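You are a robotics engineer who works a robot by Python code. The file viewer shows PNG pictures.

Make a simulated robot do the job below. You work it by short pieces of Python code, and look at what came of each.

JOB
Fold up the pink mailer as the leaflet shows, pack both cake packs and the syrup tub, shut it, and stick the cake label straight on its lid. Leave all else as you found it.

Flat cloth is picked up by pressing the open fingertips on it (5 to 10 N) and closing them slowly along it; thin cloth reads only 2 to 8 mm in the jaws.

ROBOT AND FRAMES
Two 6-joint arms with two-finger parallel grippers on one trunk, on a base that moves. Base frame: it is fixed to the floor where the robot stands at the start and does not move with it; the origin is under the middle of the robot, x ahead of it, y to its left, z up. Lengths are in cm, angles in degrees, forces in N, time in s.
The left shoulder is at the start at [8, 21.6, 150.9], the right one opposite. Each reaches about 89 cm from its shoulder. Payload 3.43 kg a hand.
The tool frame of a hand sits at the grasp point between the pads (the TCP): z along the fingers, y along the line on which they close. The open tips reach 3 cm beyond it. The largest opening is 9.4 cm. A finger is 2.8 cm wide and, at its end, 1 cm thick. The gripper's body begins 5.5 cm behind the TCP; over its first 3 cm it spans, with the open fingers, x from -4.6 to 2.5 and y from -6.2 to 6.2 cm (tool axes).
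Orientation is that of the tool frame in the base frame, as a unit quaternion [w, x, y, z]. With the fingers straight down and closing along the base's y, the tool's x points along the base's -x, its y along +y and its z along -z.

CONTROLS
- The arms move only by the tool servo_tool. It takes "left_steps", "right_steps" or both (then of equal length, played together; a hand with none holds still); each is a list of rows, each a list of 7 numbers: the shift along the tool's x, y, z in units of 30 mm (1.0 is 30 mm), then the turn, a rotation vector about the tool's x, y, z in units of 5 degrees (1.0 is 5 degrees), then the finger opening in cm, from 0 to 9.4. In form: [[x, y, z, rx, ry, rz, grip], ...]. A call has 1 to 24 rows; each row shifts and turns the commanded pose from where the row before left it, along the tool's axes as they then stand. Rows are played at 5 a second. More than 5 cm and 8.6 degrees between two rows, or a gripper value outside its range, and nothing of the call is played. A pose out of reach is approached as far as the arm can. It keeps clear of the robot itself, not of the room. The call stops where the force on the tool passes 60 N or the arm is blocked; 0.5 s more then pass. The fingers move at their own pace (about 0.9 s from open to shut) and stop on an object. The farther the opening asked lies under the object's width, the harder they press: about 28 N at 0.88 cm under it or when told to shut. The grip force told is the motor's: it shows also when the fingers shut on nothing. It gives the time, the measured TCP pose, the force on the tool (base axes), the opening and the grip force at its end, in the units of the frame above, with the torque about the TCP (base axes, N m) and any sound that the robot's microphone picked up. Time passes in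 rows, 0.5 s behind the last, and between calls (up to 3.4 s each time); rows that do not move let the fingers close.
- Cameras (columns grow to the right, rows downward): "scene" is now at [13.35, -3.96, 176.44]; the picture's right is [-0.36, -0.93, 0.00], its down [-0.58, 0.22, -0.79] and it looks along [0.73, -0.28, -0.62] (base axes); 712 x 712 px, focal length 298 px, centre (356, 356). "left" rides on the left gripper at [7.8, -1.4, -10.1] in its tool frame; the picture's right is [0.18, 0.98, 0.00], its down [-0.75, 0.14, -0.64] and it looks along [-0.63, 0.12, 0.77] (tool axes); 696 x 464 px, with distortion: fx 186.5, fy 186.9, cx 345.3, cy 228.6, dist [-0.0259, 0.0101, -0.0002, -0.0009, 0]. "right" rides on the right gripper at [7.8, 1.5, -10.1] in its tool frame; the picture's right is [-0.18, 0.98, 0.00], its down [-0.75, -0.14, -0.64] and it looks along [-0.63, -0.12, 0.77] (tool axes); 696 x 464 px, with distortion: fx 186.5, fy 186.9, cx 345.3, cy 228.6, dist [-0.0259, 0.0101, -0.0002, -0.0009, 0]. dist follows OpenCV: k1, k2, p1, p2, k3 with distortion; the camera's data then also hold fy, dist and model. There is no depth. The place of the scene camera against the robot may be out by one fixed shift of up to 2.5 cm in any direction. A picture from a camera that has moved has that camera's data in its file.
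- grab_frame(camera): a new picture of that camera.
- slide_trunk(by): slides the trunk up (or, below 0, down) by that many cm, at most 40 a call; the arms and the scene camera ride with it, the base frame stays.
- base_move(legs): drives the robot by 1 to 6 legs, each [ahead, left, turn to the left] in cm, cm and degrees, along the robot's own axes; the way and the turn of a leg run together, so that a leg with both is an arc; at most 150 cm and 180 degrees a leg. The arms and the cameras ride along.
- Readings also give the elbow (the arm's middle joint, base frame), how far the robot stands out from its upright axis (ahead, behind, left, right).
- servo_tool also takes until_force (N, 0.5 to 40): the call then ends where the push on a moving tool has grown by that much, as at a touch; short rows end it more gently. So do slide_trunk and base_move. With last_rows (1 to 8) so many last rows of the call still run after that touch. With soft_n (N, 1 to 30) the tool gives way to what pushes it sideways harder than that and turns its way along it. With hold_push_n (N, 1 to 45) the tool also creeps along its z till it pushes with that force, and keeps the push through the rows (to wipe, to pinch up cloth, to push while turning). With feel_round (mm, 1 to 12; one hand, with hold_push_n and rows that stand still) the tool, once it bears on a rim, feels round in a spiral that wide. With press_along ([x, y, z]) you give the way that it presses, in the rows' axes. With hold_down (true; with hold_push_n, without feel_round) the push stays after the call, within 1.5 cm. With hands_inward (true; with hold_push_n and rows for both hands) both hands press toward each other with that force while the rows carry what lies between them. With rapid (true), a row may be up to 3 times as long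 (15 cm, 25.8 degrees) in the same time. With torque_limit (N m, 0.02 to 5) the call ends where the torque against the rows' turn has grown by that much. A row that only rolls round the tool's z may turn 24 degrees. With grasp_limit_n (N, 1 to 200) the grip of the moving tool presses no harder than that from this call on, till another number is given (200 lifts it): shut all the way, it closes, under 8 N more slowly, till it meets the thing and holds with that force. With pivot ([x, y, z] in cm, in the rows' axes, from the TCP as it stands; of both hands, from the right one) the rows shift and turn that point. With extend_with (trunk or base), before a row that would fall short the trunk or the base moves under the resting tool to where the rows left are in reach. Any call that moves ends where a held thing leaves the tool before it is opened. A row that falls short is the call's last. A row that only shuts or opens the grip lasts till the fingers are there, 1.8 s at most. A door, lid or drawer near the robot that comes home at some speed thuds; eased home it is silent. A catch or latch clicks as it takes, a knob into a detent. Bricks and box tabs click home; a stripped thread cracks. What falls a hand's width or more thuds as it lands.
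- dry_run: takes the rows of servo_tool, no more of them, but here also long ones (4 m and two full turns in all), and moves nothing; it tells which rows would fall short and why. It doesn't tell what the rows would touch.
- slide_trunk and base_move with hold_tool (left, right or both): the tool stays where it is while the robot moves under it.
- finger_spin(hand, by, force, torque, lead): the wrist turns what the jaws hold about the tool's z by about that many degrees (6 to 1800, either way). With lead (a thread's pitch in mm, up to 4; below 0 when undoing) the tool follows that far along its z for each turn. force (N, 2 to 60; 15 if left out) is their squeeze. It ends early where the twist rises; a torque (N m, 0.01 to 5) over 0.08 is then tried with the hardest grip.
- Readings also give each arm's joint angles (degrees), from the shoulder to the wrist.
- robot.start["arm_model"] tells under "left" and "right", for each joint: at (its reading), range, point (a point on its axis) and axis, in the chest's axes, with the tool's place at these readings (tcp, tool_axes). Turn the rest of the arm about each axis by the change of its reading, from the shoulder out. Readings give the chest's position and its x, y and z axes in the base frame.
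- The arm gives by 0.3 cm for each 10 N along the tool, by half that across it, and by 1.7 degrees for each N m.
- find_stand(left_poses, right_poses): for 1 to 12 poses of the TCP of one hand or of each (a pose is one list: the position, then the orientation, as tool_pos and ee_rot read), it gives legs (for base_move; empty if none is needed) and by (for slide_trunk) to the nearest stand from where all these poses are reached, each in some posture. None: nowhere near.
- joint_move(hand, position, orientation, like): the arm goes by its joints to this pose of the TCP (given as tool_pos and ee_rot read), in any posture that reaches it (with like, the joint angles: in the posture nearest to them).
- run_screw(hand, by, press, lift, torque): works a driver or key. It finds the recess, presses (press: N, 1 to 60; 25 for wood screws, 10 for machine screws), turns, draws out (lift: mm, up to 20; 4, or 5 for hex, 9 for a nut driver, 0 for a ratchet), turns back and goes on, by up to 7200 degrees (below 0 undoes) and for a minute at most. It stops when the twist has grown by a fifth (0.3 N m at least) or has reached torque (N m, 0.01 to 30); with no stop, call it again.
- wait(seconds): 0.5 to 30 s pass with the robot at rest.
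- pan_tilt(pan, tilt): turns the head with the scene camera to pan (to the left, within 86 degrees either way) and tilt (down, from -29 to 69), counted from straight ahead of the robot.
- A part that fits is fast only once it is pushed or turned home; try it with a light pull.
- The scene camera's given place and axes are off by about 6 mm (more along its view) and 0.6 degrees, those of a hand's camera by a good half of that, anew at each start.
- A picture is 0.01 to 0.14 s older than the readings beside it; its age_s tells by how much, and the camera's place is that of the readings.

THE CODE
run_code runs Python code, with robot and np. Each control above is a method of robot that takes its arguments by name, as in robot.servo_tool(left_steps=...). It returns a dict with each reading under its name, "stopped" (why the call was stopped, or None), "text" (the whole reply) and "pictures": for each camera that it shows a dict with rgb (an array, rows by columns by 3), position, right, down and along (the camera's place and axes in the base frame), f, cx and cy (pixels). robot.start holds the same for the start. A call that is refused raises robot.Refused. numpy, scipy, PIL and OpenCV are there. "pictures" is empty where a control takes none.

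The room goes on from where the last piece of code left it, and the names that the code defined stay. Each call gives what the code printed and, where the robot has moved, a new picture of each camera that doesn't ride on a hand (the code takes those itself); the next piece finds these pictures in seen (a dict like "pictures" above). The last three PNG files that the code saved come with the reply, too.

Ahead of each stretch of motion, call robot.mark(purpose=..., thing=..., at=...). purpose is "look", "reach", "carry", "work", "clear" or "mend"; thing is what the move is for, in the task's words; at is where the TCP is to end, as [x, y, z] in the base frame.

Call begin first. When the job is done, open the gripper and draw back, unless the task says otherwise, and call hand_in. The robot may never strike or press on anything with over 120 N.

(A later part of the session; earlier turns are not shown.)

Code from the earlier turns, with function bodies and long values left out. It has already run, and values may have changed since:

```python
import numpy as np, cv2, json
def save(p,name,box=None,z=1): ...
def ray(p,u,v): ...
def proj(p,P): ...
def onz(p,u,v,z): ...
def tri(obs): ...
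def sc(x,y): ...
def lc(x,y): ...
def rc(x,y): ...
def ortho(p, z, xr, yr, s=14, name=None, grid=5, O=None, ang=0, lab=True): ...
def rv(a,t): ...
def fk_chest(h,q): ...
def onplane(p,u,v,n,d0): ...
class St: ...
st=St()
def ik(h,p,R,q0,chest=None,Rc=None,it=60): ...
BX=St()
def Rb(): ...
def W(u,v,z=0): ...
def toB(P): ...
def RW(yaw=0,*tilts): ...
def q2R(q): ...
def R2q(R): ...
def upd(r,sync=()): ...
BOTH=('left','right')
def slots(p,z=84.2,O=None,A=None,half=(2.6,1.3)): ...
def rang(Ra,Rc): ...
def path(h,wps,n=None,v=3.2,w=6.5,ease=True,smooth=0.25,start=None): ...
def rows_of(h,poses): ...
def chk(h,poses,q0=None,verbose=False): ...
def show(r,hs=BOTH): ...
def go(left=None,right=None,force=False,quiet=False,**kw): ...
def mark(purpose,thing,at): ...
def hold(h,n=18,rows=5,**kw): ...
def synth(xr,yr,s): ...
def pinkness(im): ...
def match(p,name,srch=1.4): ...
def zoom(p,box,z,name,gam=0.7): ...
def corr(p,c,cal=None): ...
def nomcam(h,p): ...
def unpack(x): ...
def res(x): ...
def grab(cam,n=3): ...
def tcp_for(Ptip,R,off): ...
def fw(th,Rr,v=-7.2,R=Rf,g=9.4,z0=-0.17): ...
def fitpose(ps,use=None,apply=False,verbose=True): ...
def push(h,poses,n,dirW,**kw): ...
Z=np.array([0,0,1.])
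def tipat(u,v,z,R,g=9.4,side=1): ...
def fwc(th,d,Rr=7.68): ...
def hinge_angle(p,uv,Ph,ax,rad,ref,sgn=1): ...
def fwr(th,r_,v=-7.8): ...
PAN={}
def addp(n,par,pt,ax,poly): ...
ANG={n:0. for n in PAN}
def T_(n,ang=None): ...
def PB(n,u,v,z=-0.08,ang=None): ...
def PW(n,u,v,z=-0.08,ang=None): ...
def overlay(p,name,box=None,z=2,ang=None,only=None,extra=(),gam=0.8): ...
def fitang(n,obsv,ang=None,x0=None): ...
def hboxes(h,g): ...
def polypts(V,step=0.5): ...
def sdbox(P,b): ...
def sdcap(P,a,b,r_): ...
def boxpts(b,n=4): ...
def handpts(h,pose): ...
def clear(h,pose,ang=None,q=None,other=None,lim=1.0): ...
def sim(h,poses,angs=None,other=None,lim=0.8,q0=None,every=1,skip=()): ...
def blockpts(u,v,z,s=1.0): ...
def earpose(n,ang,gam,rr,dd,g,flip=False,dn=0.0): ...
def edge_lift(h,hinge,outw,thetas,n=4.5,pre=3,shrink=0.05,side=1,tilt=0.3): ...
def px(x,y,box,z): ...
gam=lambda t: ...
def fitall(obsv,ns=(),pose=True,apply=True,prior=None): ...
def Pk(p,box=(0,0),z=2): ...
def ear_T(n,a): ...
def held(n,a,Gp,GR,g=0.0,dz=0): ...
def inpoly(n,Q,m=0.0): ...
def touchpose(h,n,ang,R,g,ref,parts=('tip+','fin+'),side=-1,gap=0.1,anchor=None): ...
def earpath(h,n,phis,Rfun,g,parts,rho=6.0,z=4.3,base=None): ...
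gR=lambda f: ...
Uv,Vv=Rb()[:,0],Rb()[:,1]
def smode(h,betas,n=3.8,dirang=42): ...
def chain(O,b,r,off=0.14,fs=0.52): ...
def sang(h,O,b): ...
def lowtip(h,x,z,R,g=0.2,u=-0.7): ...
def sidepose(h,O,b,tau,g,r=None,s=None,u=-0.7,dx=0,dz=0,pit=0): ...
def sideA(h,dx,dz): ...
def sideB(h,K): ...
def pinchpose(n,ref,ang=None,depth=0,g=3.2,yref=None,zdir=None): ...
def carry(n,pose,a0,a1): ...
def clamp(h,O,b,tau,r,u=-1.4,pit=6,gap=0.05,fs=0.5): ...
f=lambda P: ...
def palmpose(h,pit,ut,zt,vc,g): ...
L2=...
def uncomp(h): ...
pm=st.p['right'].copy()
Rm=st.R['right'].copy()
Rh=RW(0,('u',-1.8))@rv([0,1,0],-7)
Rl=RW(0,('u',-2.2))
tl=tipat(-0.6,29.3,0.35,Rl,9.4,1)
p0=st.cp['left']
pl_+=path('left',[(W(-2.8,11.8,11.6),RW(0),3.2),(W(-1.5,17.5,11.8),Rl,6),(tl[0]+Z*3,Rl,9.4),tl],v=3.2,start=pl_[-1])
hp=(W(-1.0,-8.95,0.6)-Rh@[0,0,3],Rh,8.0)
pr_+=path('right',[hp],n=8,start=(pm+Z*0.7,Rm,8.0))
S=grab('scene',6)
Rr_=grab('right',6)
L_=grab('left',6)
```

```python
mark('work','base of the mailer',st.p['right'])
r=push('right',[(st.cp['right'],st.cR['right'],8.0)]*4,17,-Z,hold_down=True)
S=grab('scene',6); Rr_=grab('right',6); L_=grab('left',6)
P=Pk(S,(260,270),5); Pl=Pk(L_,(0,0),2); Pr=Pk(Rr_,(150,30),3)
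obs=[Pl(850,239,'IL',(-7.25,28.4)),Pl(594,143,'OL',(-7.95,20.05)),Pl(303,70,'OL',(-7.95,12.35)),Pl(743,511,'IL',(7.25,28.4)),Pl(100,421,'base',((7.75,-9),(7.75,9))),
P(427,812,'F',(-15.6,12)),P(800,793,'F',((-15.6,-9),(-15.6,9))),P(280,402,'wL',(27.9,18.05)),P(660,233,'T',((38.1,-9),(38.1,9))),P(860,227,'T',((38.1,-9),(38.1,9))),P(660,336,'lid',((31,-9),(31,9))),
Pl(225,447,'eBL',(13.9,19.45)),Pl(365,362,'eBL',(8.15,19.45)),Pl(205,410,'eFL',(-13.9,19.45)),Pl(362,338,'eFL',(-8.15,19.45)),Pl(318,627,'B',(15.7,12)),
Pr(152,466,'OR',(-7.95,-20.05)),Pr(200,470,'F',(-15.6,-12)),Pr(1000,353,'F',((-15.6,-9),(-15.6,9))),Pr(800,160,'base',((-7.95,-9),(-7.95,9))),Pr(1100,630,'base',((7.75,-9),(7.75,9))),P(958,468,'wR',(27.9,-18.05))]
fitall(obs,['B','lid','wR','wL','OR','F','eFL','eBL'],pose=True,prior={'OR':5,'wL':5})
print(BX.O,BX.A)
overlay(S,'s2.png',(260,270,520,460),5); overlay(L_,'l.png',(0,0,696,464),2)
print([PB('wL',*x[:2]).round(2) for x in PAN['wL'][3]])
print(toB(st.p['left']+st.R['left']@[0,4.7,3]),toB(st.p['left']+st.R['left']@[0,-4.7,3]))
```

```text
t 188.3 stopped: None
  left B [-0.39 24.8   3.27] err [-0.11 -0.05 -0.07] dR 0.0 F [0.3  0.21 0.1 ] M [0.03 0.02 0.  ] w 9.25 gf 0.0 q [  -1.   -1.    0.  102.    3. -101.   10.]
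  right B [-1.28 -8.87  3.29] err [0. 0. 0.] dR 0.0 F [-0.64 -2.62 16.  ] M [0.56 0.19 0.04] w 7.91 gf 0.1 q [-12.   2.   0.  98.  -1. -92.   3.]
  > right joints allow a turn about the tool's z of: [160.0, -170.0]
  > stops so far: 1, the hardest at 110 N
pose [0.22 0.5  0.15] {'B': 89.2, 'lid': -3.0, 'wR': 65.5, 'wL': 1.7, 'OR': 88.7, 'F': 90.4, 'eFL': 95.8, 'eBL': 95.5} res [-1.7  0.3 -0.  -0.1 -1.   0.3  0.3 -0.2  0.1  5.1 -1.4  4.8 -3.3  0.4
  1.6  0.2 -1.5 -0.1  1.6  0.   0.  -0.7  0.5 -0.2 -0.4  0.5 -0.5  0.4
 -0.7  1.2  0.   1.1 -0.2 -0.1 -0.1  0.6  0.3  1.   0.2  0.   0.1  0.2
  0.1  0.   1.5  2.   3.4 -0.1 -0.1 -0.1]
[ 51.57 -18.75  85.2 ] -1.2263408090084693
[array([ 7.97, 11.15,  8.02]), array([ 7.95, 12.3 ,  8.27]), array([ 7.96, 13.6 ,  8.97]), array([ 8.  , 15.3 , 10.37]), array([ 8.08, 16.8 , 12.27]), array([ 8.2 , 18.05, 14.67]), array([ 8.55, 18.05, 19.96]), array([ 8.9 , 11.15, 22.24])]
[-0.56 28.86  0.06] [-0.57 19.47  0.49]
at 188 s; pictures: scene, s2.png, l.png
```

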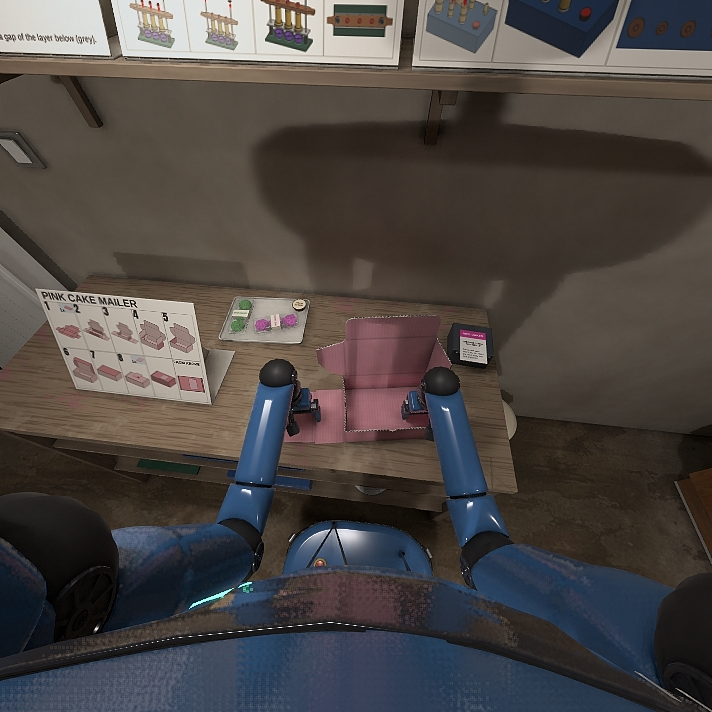

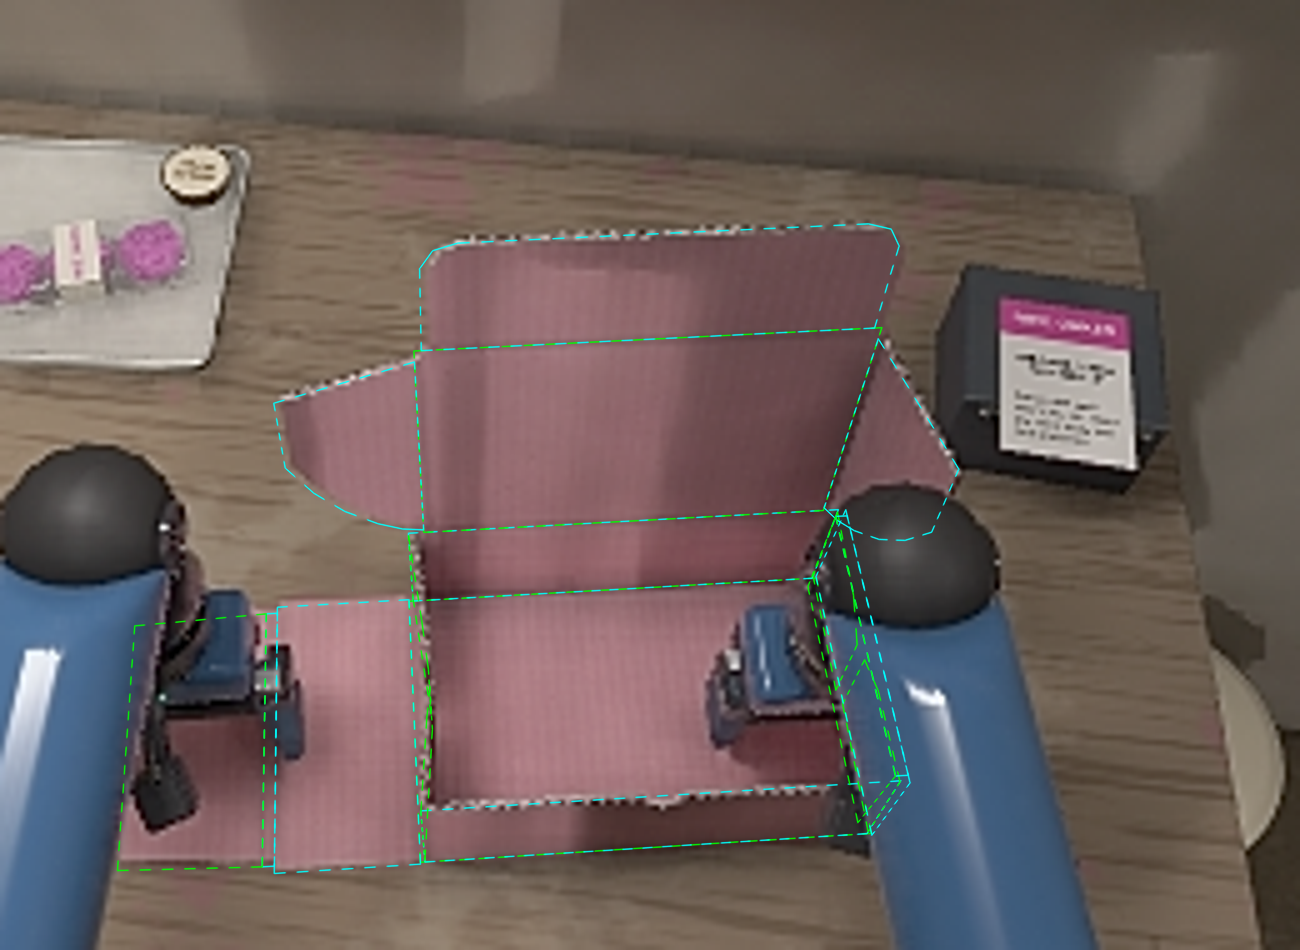

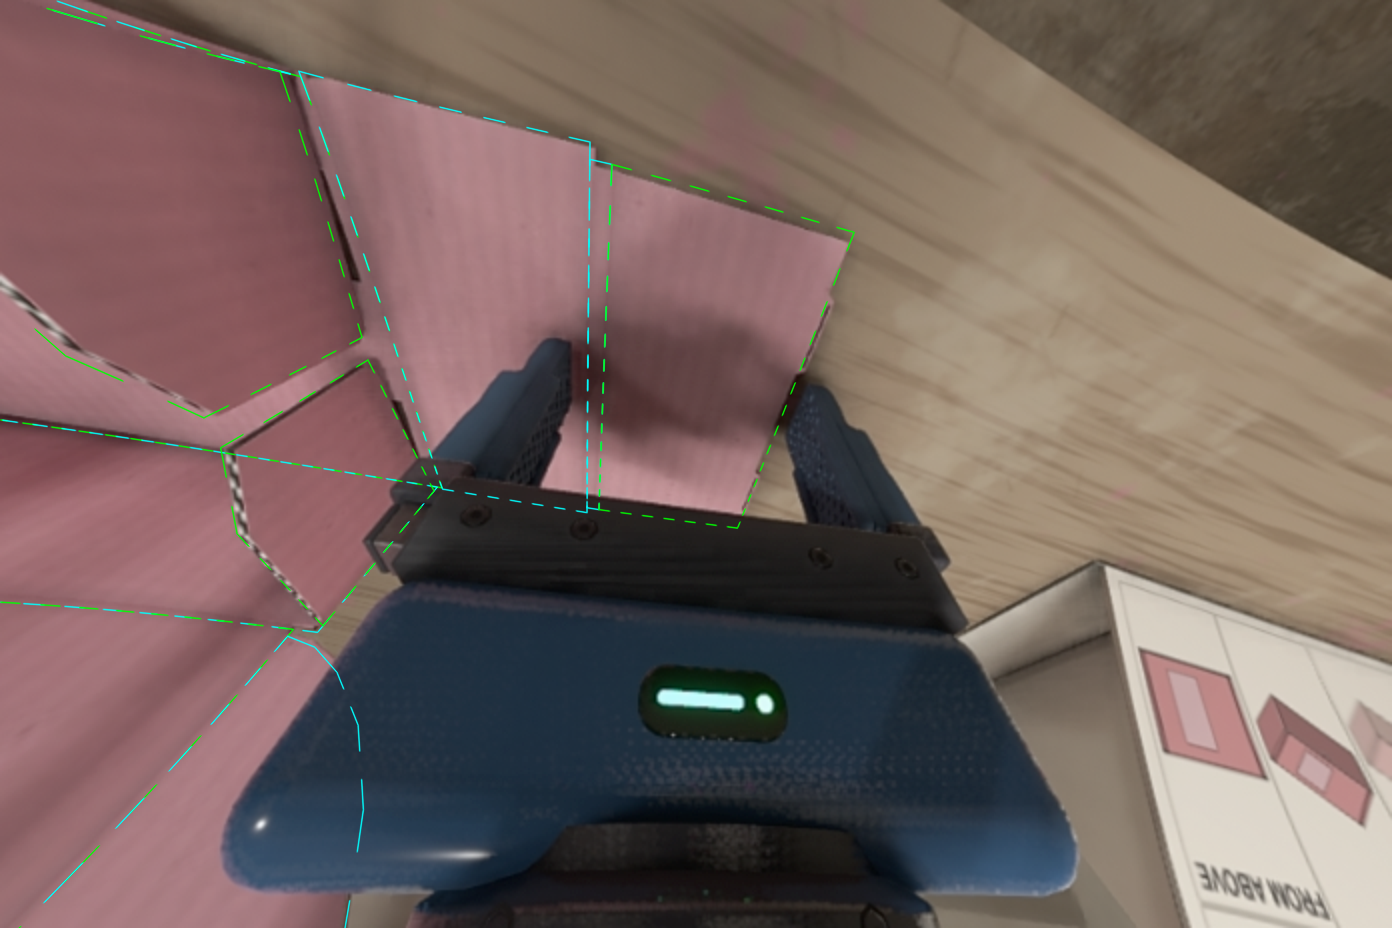

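```python
BX.O=BX.O-Vv*0.12+Uv*0.1; BX.A-=0.6
Uv=Rb()[:,0]; Vv=Rb()[:,1]
mark('work','left side wall of the mailer',W(-0.6,14.5,11.3))
upd(st.r,('left',)); p0=st.cp['left']; R0_=st.cR['left']
r=go(left=[(p0-Z*d,R0_,9.4) for d in (0.15,0.25,0.33,0.41,0.49,0.57)],until_force=2.5)
print(toB(st.p['left']+st.R['left']@[0,st.w['left']/2,3]))
if r['stopped']:
    r=push('left',[(st.cp['left'],st.cR['left'],9.4)]*5,4,-Vv)
    print(toB(st.p['left']+st.R['left']@[0,st.w['left']/2,3]))
```

```text
t 190.1 stopped: stopped in row 6 (left hand): the force on the tool changed by as much as was asked; the commanded pose now lies on the row's line, as far along as the tool got
  left B [-0.99 24.4   3.11] err [0. 0. 0.] dR 0.0 F [ 0.01 -0.4   0.1 ] M [ 0.   -0.02  0.02] w 9.25 gf 0.0 q [  -1.   -2.    0.  102.    3. -100.   10.]
  right B [-1.51 -9.26  3.29] err [0.01 0.   0.  ] dR 0.1 F [-2.07 -3.97 16.4 ] M [0.58 0.21 0.06] w 7.9 gf 0.0 q [-12.   2.   0.  98.  -1. -92.   3.]
  > left joints allow a turn about the tool's z of: [180.0, -160.0]
  > stops so far: 1, the hardest at 110 N
  > stopped in row 6 (left hand): the force on the tool changed by as much as was asked; the commanded pose now lies on the row's line, as far along as the tool got
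[-1.05 28.89 -0.09]
t 191.4 stopped: None
  left B [-1.06 23.92  3.03] err [0. 0. 0.] dR 0.0 F [-0.2   0.09 -0.3 ] M [0.05 0.   0.  ] w 9.26 gf 0.1 q [  -2.   -1.    0.  102.    3. -100.   11.]
  right B [-1.51 -9.26  3.29] err [0.01 0.   0.  ] dR 0.1 F [-2.38 -3.68 16.7 ] M [0.59 0.21 0.1 ] w 7.9 gf 0.1 q [-12.   2.   0.  98.  -1. -92.   3.]
  > left joints allow a turn about the tool's z of: [180.0, -160.0]
  > stops so far: 1, the hardest at 110 N
[-1.12 28.42 -0.16]
at 191 s; pictures: scene
```

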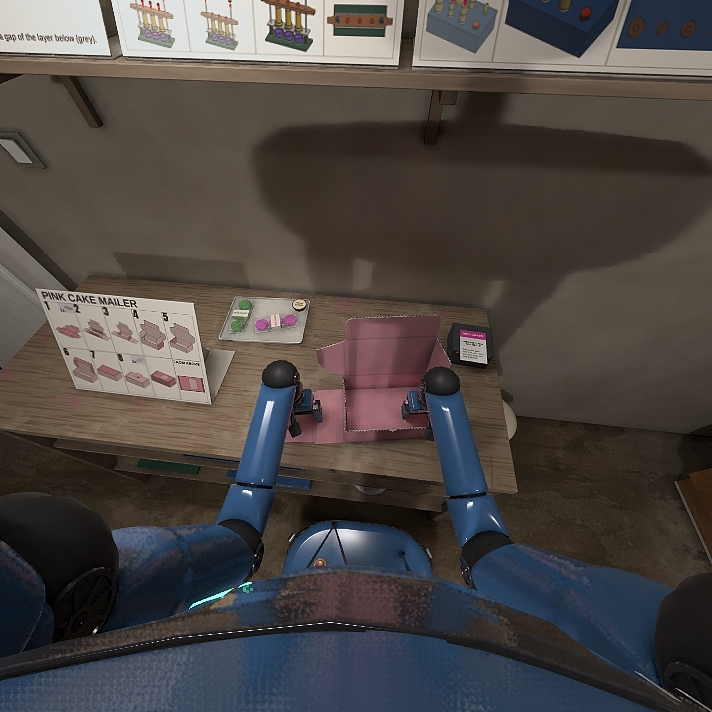

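```python
print(r['text'])
L_=grab('left',8); overlay(L_,'l.png',(340,100,480,280),7,only=['IL']); zoom(L_,(340,100,480,280),7,'l2.png',0.6)
```

```text
time: 191.4
left_tool_pos: [51.37, 5.07, 88.23]
left_ee_rot: [-0.003, 0.011, 1.0, -0.021]
left_ft_force: [-0.2, 0.1, -0.3]
left_mean force: [-0.14, 0.03, 0.59]
left_moment: [0.05, 0.0, 0.0]
left_width: 9.26
left_gripper_force: 0.1
left_joint angles: [-1.9, -1.4, 0.0, 101.9, 2.6, -100.4, 11.3]
left_elbow: [20.58, 12.68, 106.45]
right_tool_pos: [49.86, -28.08, 88.49]
right_ee_rot: [0.069, 0.01, 0.998, -0.007]
right_ft_force: [-2.5, -3.6, 16.7]
right_mean force: [-1.42, -3.6, 16.57]
right_still pressing with: 17
right_moment: [0.6, 0.19, 0.1]
right_width: 7.9
right_gripper_force: 0.1
right_joint angles: [-12.3, 2.4, 0.0, 97.7, -1.1, -92.3, 3.1]
right_elbow: [15.34, -29.16, 106.73]
left joints allow a turn about the tool's z of: [180.0, -160.0]
trunk travel left (down, up): [-76.0, 8.0]
robot x, y, heading: [6.55, -6.48, -10.1]
stands out: [50.9, 38.7, 37.7, 37.1]
chest position: [5.86, -6.57, 142.92]
chest axes: [[0.9843, -0.1766, 0.0014], [0.1766, 0.9843, 0.0002], [-0.0014, 0.0, 1.0]]
head pan, tilt: [5.0, 56.1]
stops so far: 1, the hardest at 110 N
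at 191 s; pictures: l.png, l2.png
```

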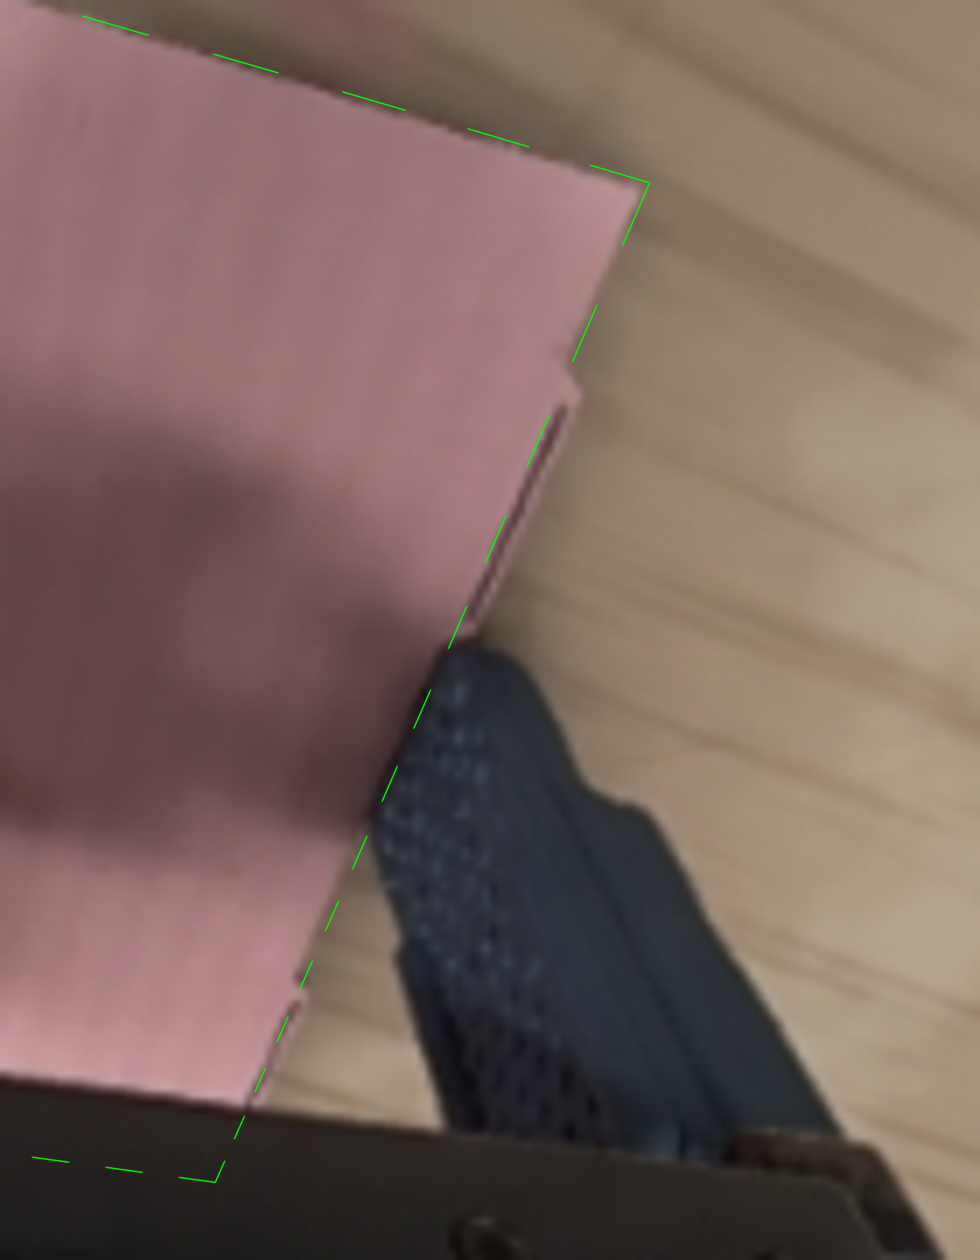

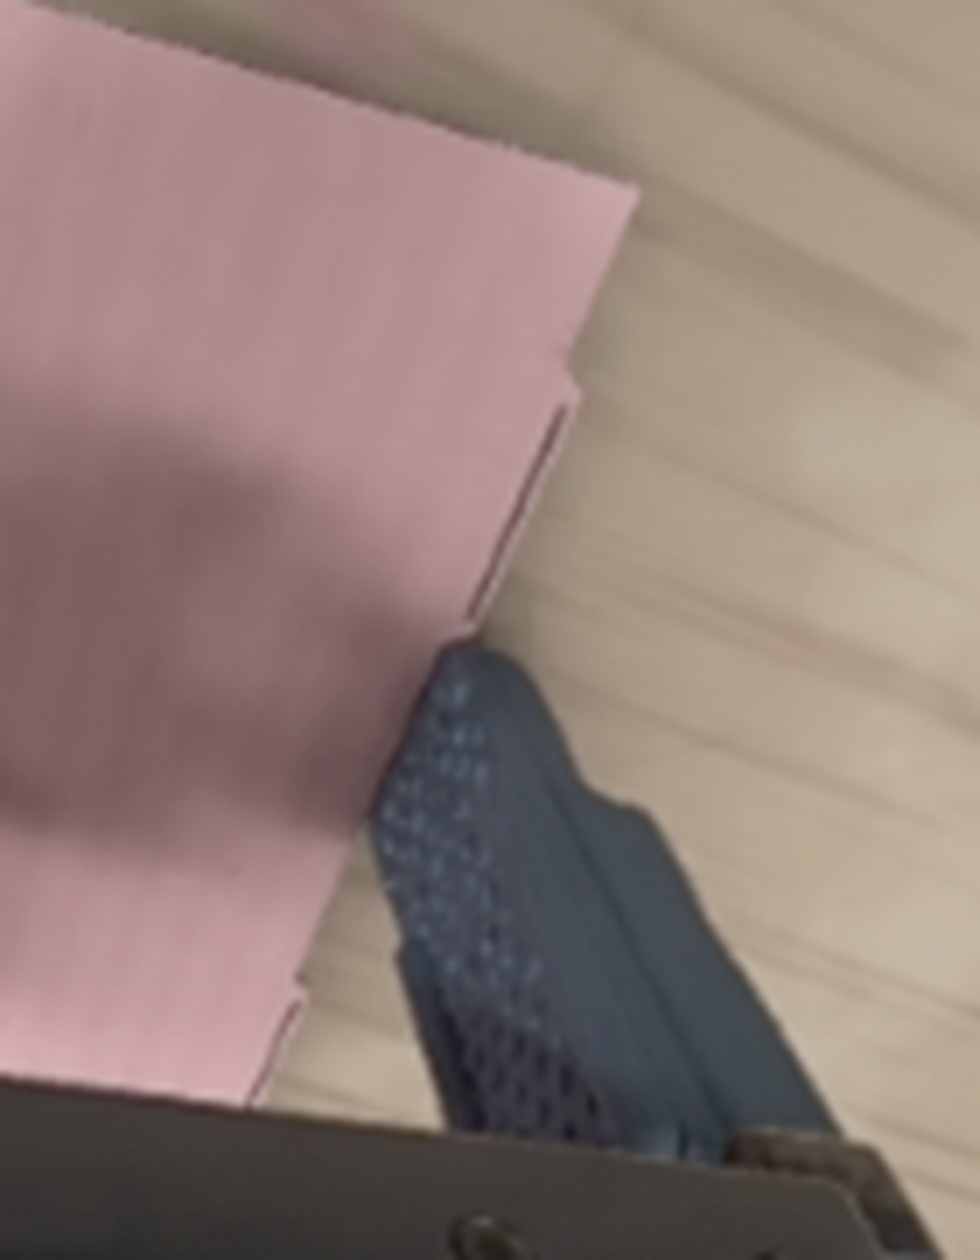

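```python
r=push('left',[(st.cp['left'],st.cR['left'],9.4)]*4,4,-Vv,hold_down=True)
print(toB(st.p['left']+st.R['left']@[0,st.w['left']/2,3]))
betas=[0.5,1.5,3,5,8,12,17,23,30,37,44,51,58,65,72,79,86,93,99]
ps,d=smode('left',betas)
RH=(st.p['right'],st.R['right'],7.9)
sim('left',ps,[{'SL':b/2,'IL':b/2} for b in betas],other=RH,every=2,lim=0.6,skip=('tip+/IL',))
```

```text
t 192.4 stopped: None
  left B [-1.02 23.86  3.14] err [0. 0. 0.] dR 0.0 F [-0.01  3.3   0.3 ] M [ 0.07  0.01 -0.04] w 9.31 gf 1.5 q [  -2.   -1.    0.  102.    2. -100.   12.]
  right B [-1.51 -9.25  3.29] err [0.01 0.01 0.  ] dR 0.0 F [-1.57 -3.95 17.  ] M [0.59 0.23 0.09] w 7.9 gf 0.1 q [-12.   2.   0.  98.  -1. -92.   3.]
  > left joints allow a turn about the tool's z of: [180.0, -160.0]
  > stops so far: 1, the hardest at 110 N
[-1.07 28.39 -0.04]
0 [-1.  23.8  3.2] q [  -2   -1  102    2 -100   12] dq0  {'tip-/OL': 0.41, 'tip+/table': 0.18, 'tip-/table': 0.6}
2 [-1.  23.8  3.6] q [  -2   -1  103    2 -101   12] dq0  {'tip+/table': 0.53}
4 [-1.  23.7  4.3] q [  -2   -1  104    2 -102   12] dq0  {}
6 [-1.  23.5  5.5] q [  -3   -1  106    2 -104   12] dq1  {}
8 [-1.  22.7  7.1] q [  -4    0  108    2 -107   14] dq1  {}
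10 [-1.  21.6  8.7] q [  -6    1  110    2 -110   16] dq1  {}
12 [-1.  20.1 10. ] q [  -8    2  111    2 -112   18] dq1  {}
14 [-1.  18.3 10.8] q [ -11    3  111    2 -113   21] dq1  {}
16 [-1.  16.5 11.2] q [ -14    4  110    2 -114   24] dq1  {}
18 [-1.  14.7 11.2] q [ -16    5  109    2 -113   26] dq1  {}
at 192 s; pictures: scene
```

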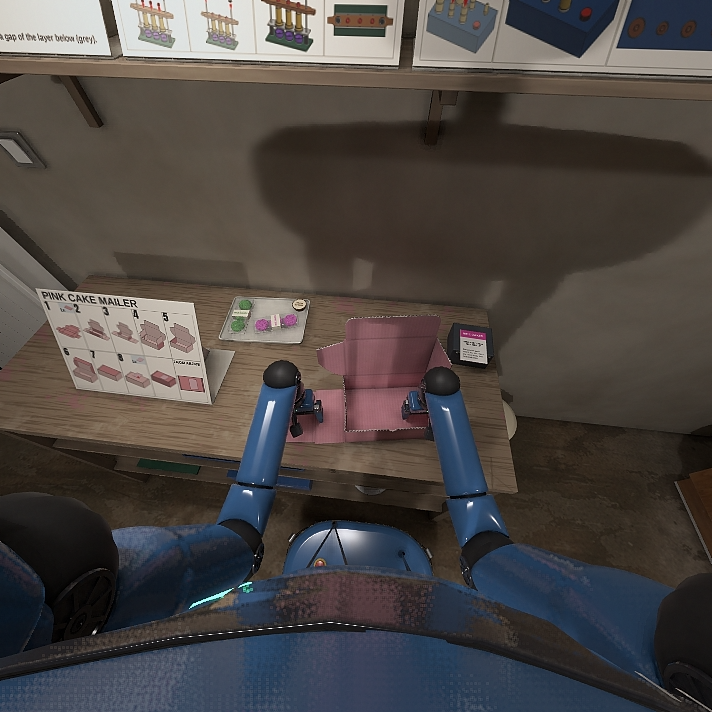

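```python
r=push('left',ps,3.8,d)
S=grab('scene',6); L_=grab('left',6)
zoom(S,(260,330,420,460),7,'s2.png',0.8); overlay(L_,'l.png',(0,0,696,464),2,ang={'SL':5,'IL':4},only=['OL','SL','IL'])
print(toB(st.p['left']+st.R['left']@[0,st.w['left']/2,3]))
```

```text
t 196.6 stopped: None
  left B [-1.01 15.29 11.93] err [0. 0. 0.] dR 0.0 F [-1.13  1.06  1.2 ] M [ 0.12  0.04 -0.02] w 9.3 gf 0.7 q [ -15.    5.    0.  110.    2. -115.   25.]
  right B [-1.51 -9.25  3.29] err [0.01 0.01 0.  ] dR 0.0 F [-1.3  -3.24 15.8 ] M [0.56 0.2  0.12] w 7.91 gf 0.0 q [-12.   2.   0.  98.  -1. -92.   3.]
  > left joints allow a turn about the tool's z of: [190.0, -140.0]
  > stops so far: 1, the hardest at 110 N
[-1.07 19.82  8.76]
at 197 s; pictures: scene, s2.png, l.png
```

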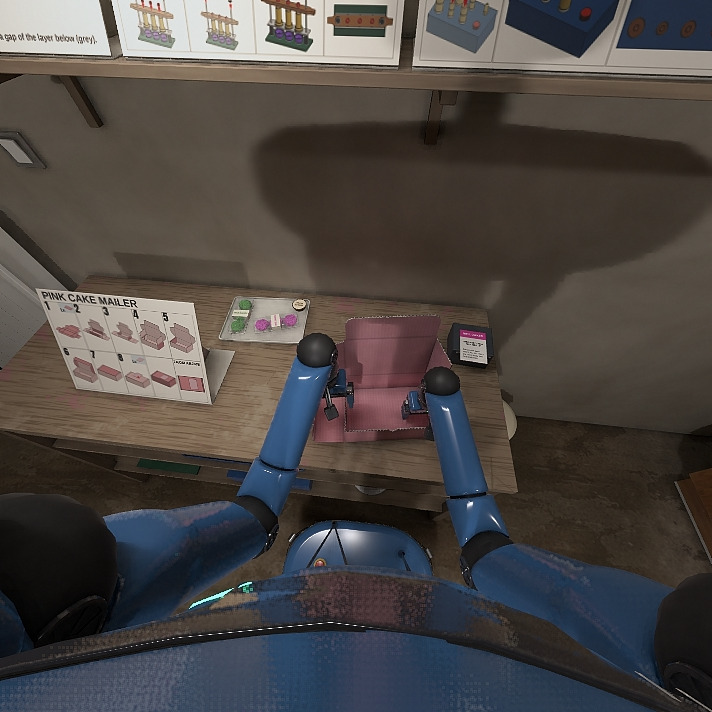

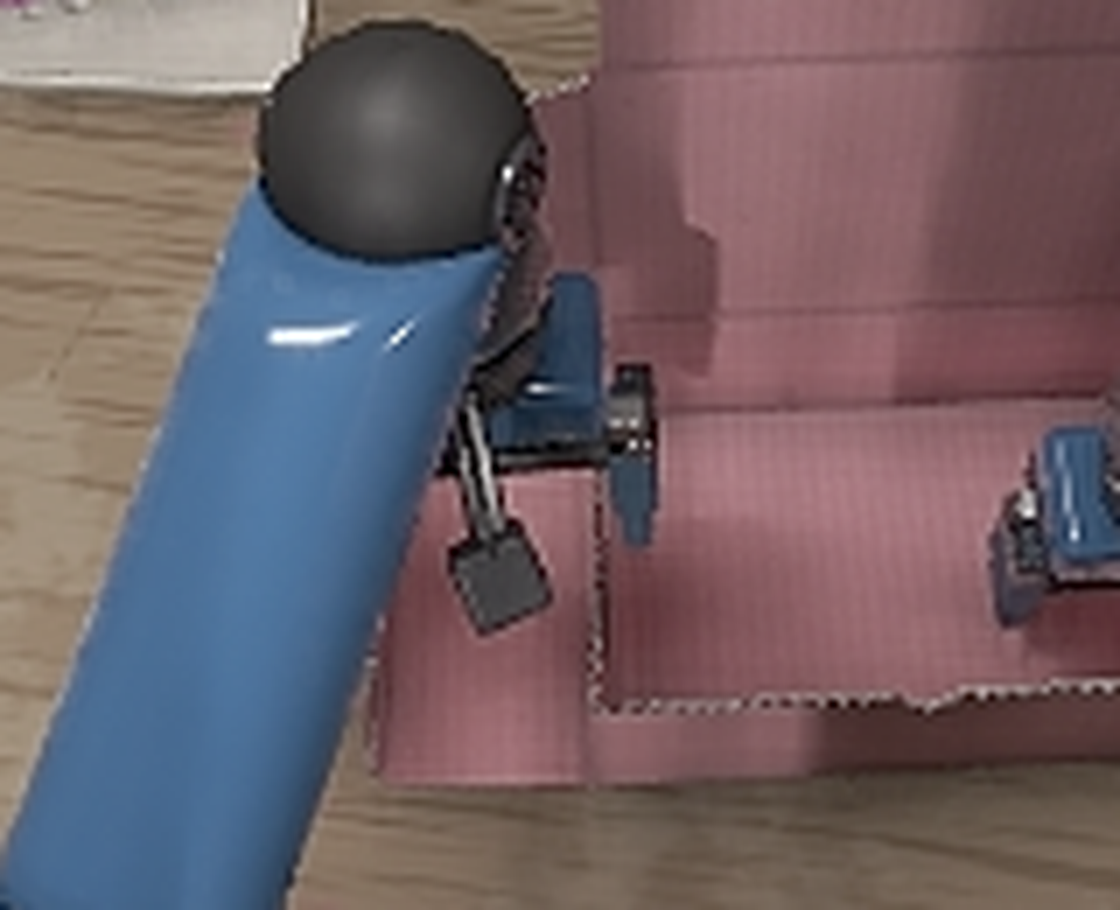

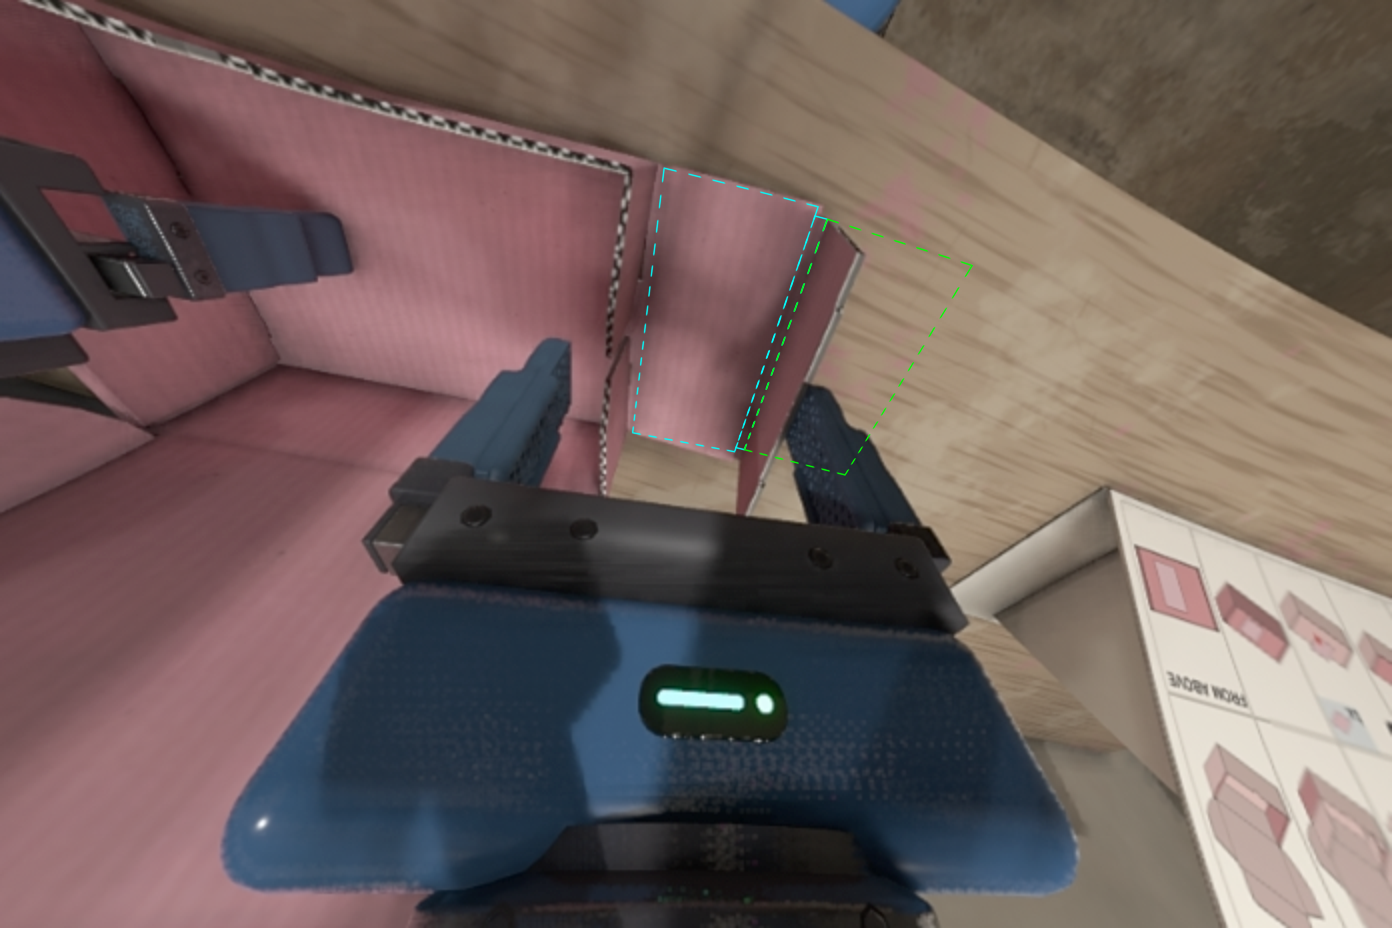

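```python
zoom(L_,(330,80,470,280),6,'l.png',0.6)
Pl=Pk(L_,(0,0),2)
ANG.update({'OL':5,'SL':45,'IL':43})
obs=[Pl(862,255,'IL',(-7.25,28.4)),Pl(823,206,'OL',(-7.95,20.05)),Pl(737,458,'OL',(7.95,20.05)),Pl(765,472,'IL',((-7.25,28.4),(7.25,28.4))),Pk(S,(260,330),7)(378,785,'OL',(-7.95,20.05))]
fitall(obs,['OL','SL','IL'],pose=False,prior={'SL':5})
print(PB('IL',0,28.4))
overlay(L_,'l2.png',(330,80,470,280),6,only=['OL','SL','IL'])
```

```text
pose [0. 0. 0.] {'OL': 6.0, 'SL': 44.9, 'IL': 44.7} res [ 0.6 -0.5 -0.1  0.6 -0.6 -0.1  0.3 -1.4 -0.1  0.6 -0.4 -1.  -0.2]
[ 0.   19.66  8.91]
at 197 s; pictures: l.png, l2.png
```

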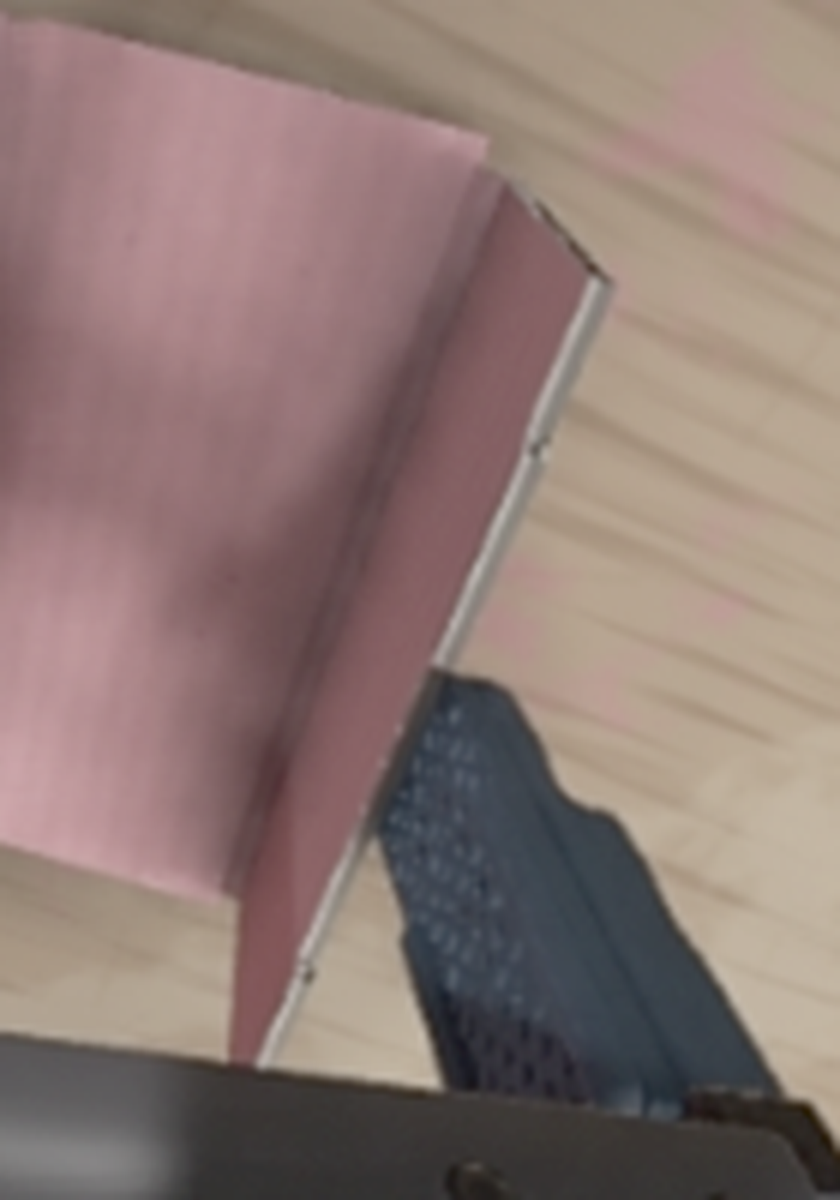

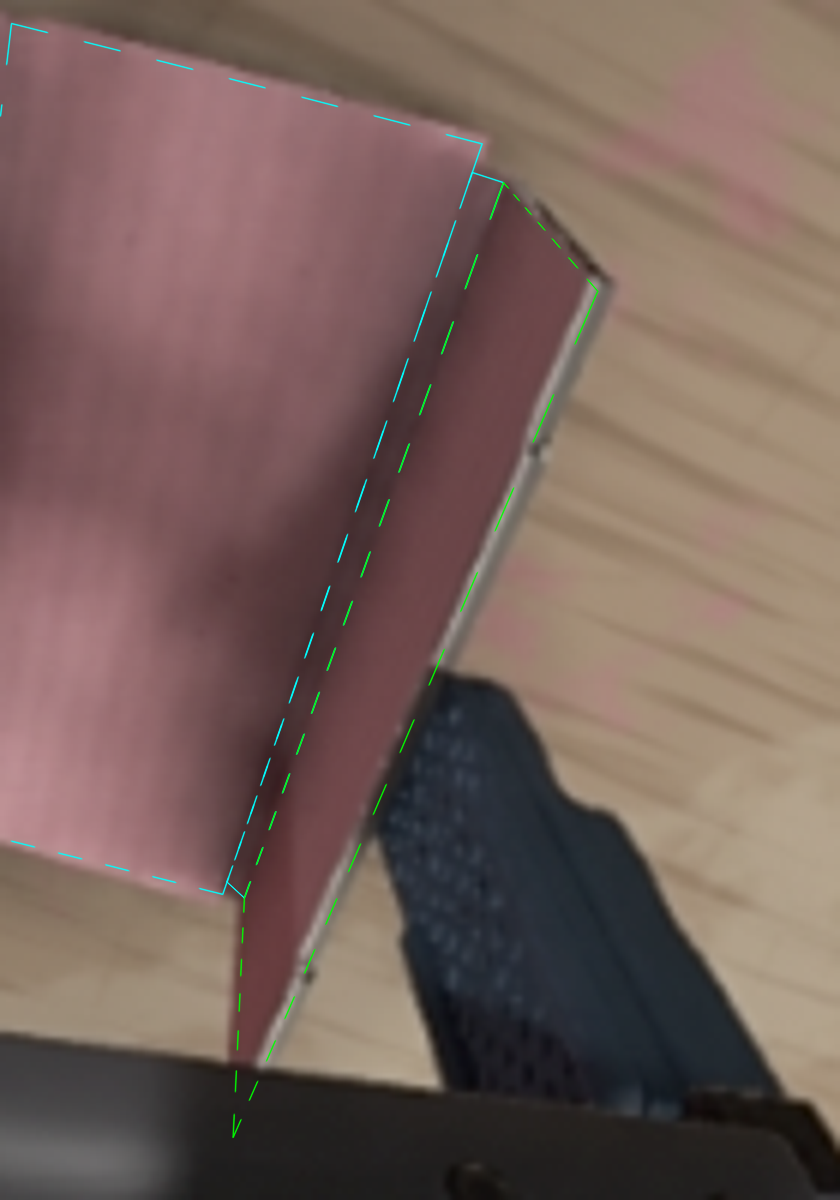

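```python
def outpose(O,b,r,tau,pit,g,u=-1.0,finger=+1,back=0.0):
    c,ph=chain(O,b,r); R=RW(0,('u',-(90-tau)))@rv([0,1,0],-pit)
    m=Vv*np.sin(np.radians(ph))-Z*np.cos(np.radians(ph))
    return (W(u,c[0],c[1])+m*1.3*abs(R[:,0]@m)-R@np.array([0,finger*(g/2+back),3.]),R,g)
K1=[(1,100,7.5,88,0,9.4),(0,106,6.9,88,1,9.4),(0,110,6.2,88,2,9.4)]
K2=[(12,104,6.1,88,5,8),(30,97,6.1,86,9,6.5),(50,92,6.1,84,13,5),(70,89,6.1,80,14,4.2),(89,89,6.1,75,14,4.0)]
w1=[outpose(*k) for k in K1]; w2=[outpose(*k) for k in K2]
sim('left',w1+w2,[sang('left',k[0],k[1]) for k in K1+K2],other=RH,lim=0.8)
print([toB(x[0]+x[1]@[0,x[2]/2,3]).round(1) for x in w1+w2])
upd(st.r,('left',))
pp=path('left',w1,n=8,ease=False,smooth=0.1)
if not chk('left',pp)[0]:
    r=go(left=pp,until_force=9)
    L_=grab('left',6); overlay(L_,'l2.png',(300,60,470,280),5,ang=sang('left',0,110),only=['OL','SL','IL'])
    print(toB(st.p['left']+st.R['left']@[0,st.w['left']/2,3]))
```

```text
0 [-1.  14.6 11.1] q [ -16    5  109    2 -113   26] dq1  {'tip+/IL': 0.1}
1 [-1.1 14.1 10.3] q [ -17    5  108    2 -111   26] dq2  {'tip+/IL': 0.09}
2 [-1.1 13.8  9.5] q [ -18    4  107    1 -109   27] dq2  {'tip+/IL': 0.1}
3 [-1.3 13.7 10.8] q [ -19    3  111   -1 -109   27] dq3  {'tip+/IL': 0.18}
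4 [-1.5 12.6 12.7] q [ -21    2  115   -1 -107   29] dq4  {'tip+/IL': 0.26}
5 [-1.7 10.4 13.8] q [ -24    1  117   -2 -105   33] dq3  {'tip+/IL': 0.29}
6 [-1.7  7.5 13.7] q [ -27    2  116    0 -101   36] dq3  {'tip+/IL': 0.21}
7 [-1.7  4.7 12.2] q [-28   2 112   3 -94  39] dq6  {'tip+/IL': 0.0}
[array([-1. , 19.1,  8. ]), array([-1. , 18.7,  7.1]), array([-1. , 18.4,  6.3]), array([-1. , 17.6,  7.7]), array([-1. , 15.7,  9.5]), array([-1. , 12.6, 10.6]), array([-1. ,  9.1, 10.4]), array([-1. ,  5.8,  8.8])]
t 198.6 stopped: None
  left B [-1.21 13.91  9.5 ] err [-0.11  0.07 -0.01] dR 0.4 F [0.46 1.32 1.8 ] M [ 0.12  0.02 -0.02] w 9.29 gf 0.5 q [ -18.    4.    0.  107.    1. -109.   27.]
  right B [-1.51 -9.25  3.29] err [0.01 0.01 0.  ] dR 0.0 F [-1.31 -2.94 17.  ] M [0.58 0.2  0.17] w 7.91 gf 0.1 q [-12.   2.   0.  98.  -1. -92.   3.]
  > left joints allow a turn about the tool's z of: [190.0, -140.0]
  > stops so far: 1, the hardest at 110 N
[-1.11 18.46  6.36]
at 199 s; pictures: scene, l2.png
```

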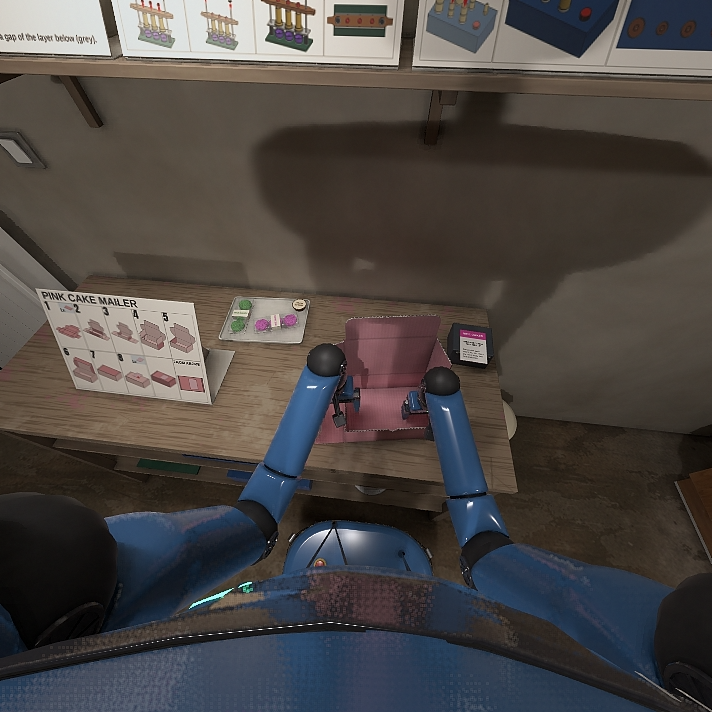

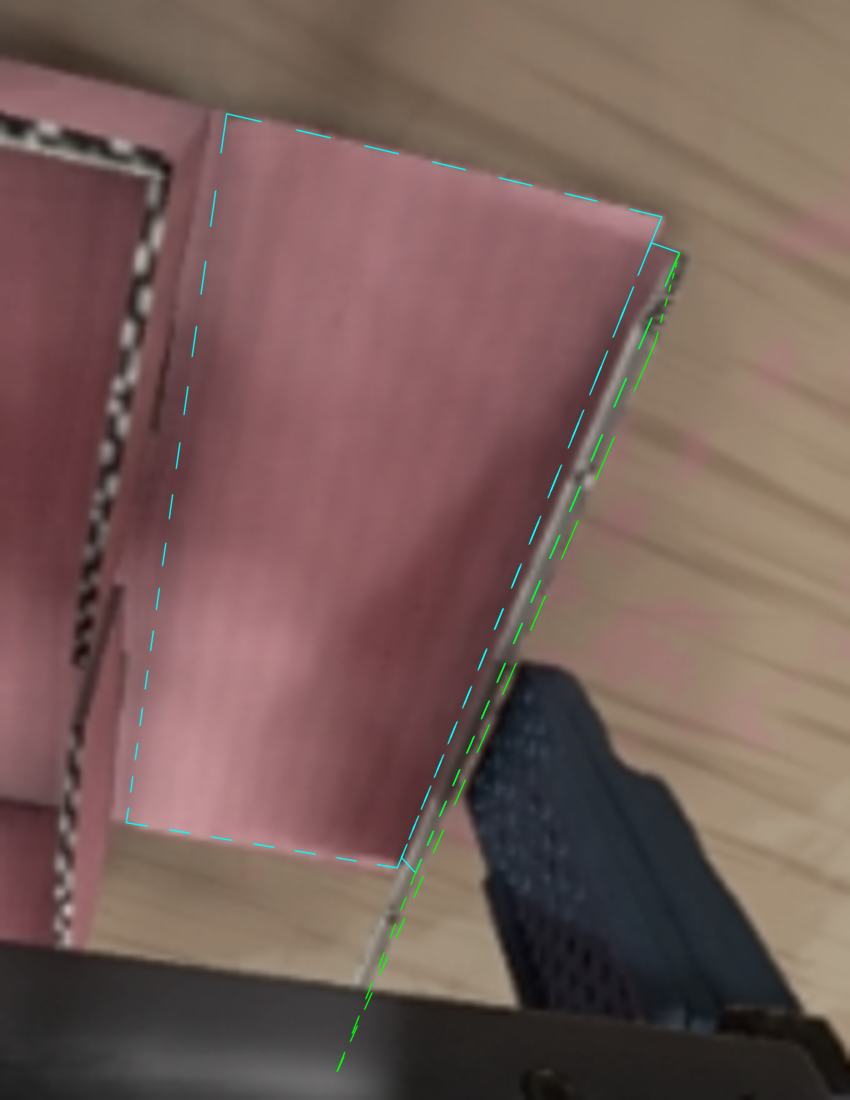

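```python
mark('work','left side wall of the mailer',w2[-1][0])
pp=path('left',w2,v=1.0,w=3.0,ease=False,smooth=0.25)
print(len(pp))
r=go(left=pp,until_force=7)
ANG.update(sang('left',89,89))
L_=grab('left',6); S=grab('scene',6); Rr_=grab('right',6)
overlay(L_,'l2.png',(150,0,600,330),2.6,only=['OL','SL','IL','F']); overlay(S,'s2.png',(260,270,520,460),5); overlay(Rr_,'r.png',(300,0,696,330),3,only=['OL','SL','IL','B','wL'])
print(toB(st.p['left']+st.R['left']@[0,st.w['left']/2,3]))
```

```text
13
t 204.9 stopped: None
  left B [-1.83  4.76 12.06] err [-0.1   0.09 -0.1 ] dR 0.2 F [-0.18 -0.71  0.  ] M [0.03 0.   0.  ] w 4.03 gf 0.1 q [-28.   2.   0. 112.   3. -94.  40.]
  right B [-1.5  -9.25  3.29] err [0.02 0.01 0.  ] dR 0.1 F [-1.29 -3.44 16.2 ] M [0.59 0.23 0.11] w 7.91 gf 0.0 q [-12.   2.   0.  98.  -1. -92.   3.]
  > left joints allow a turn about the tool's z of: [210.0, -130.0]
  > stops so far: 1, the hardest at 110 N
[-1.1   5.94  8.72]
at 205 s; pictures: scene, l2.png, s2.png, r.png
```

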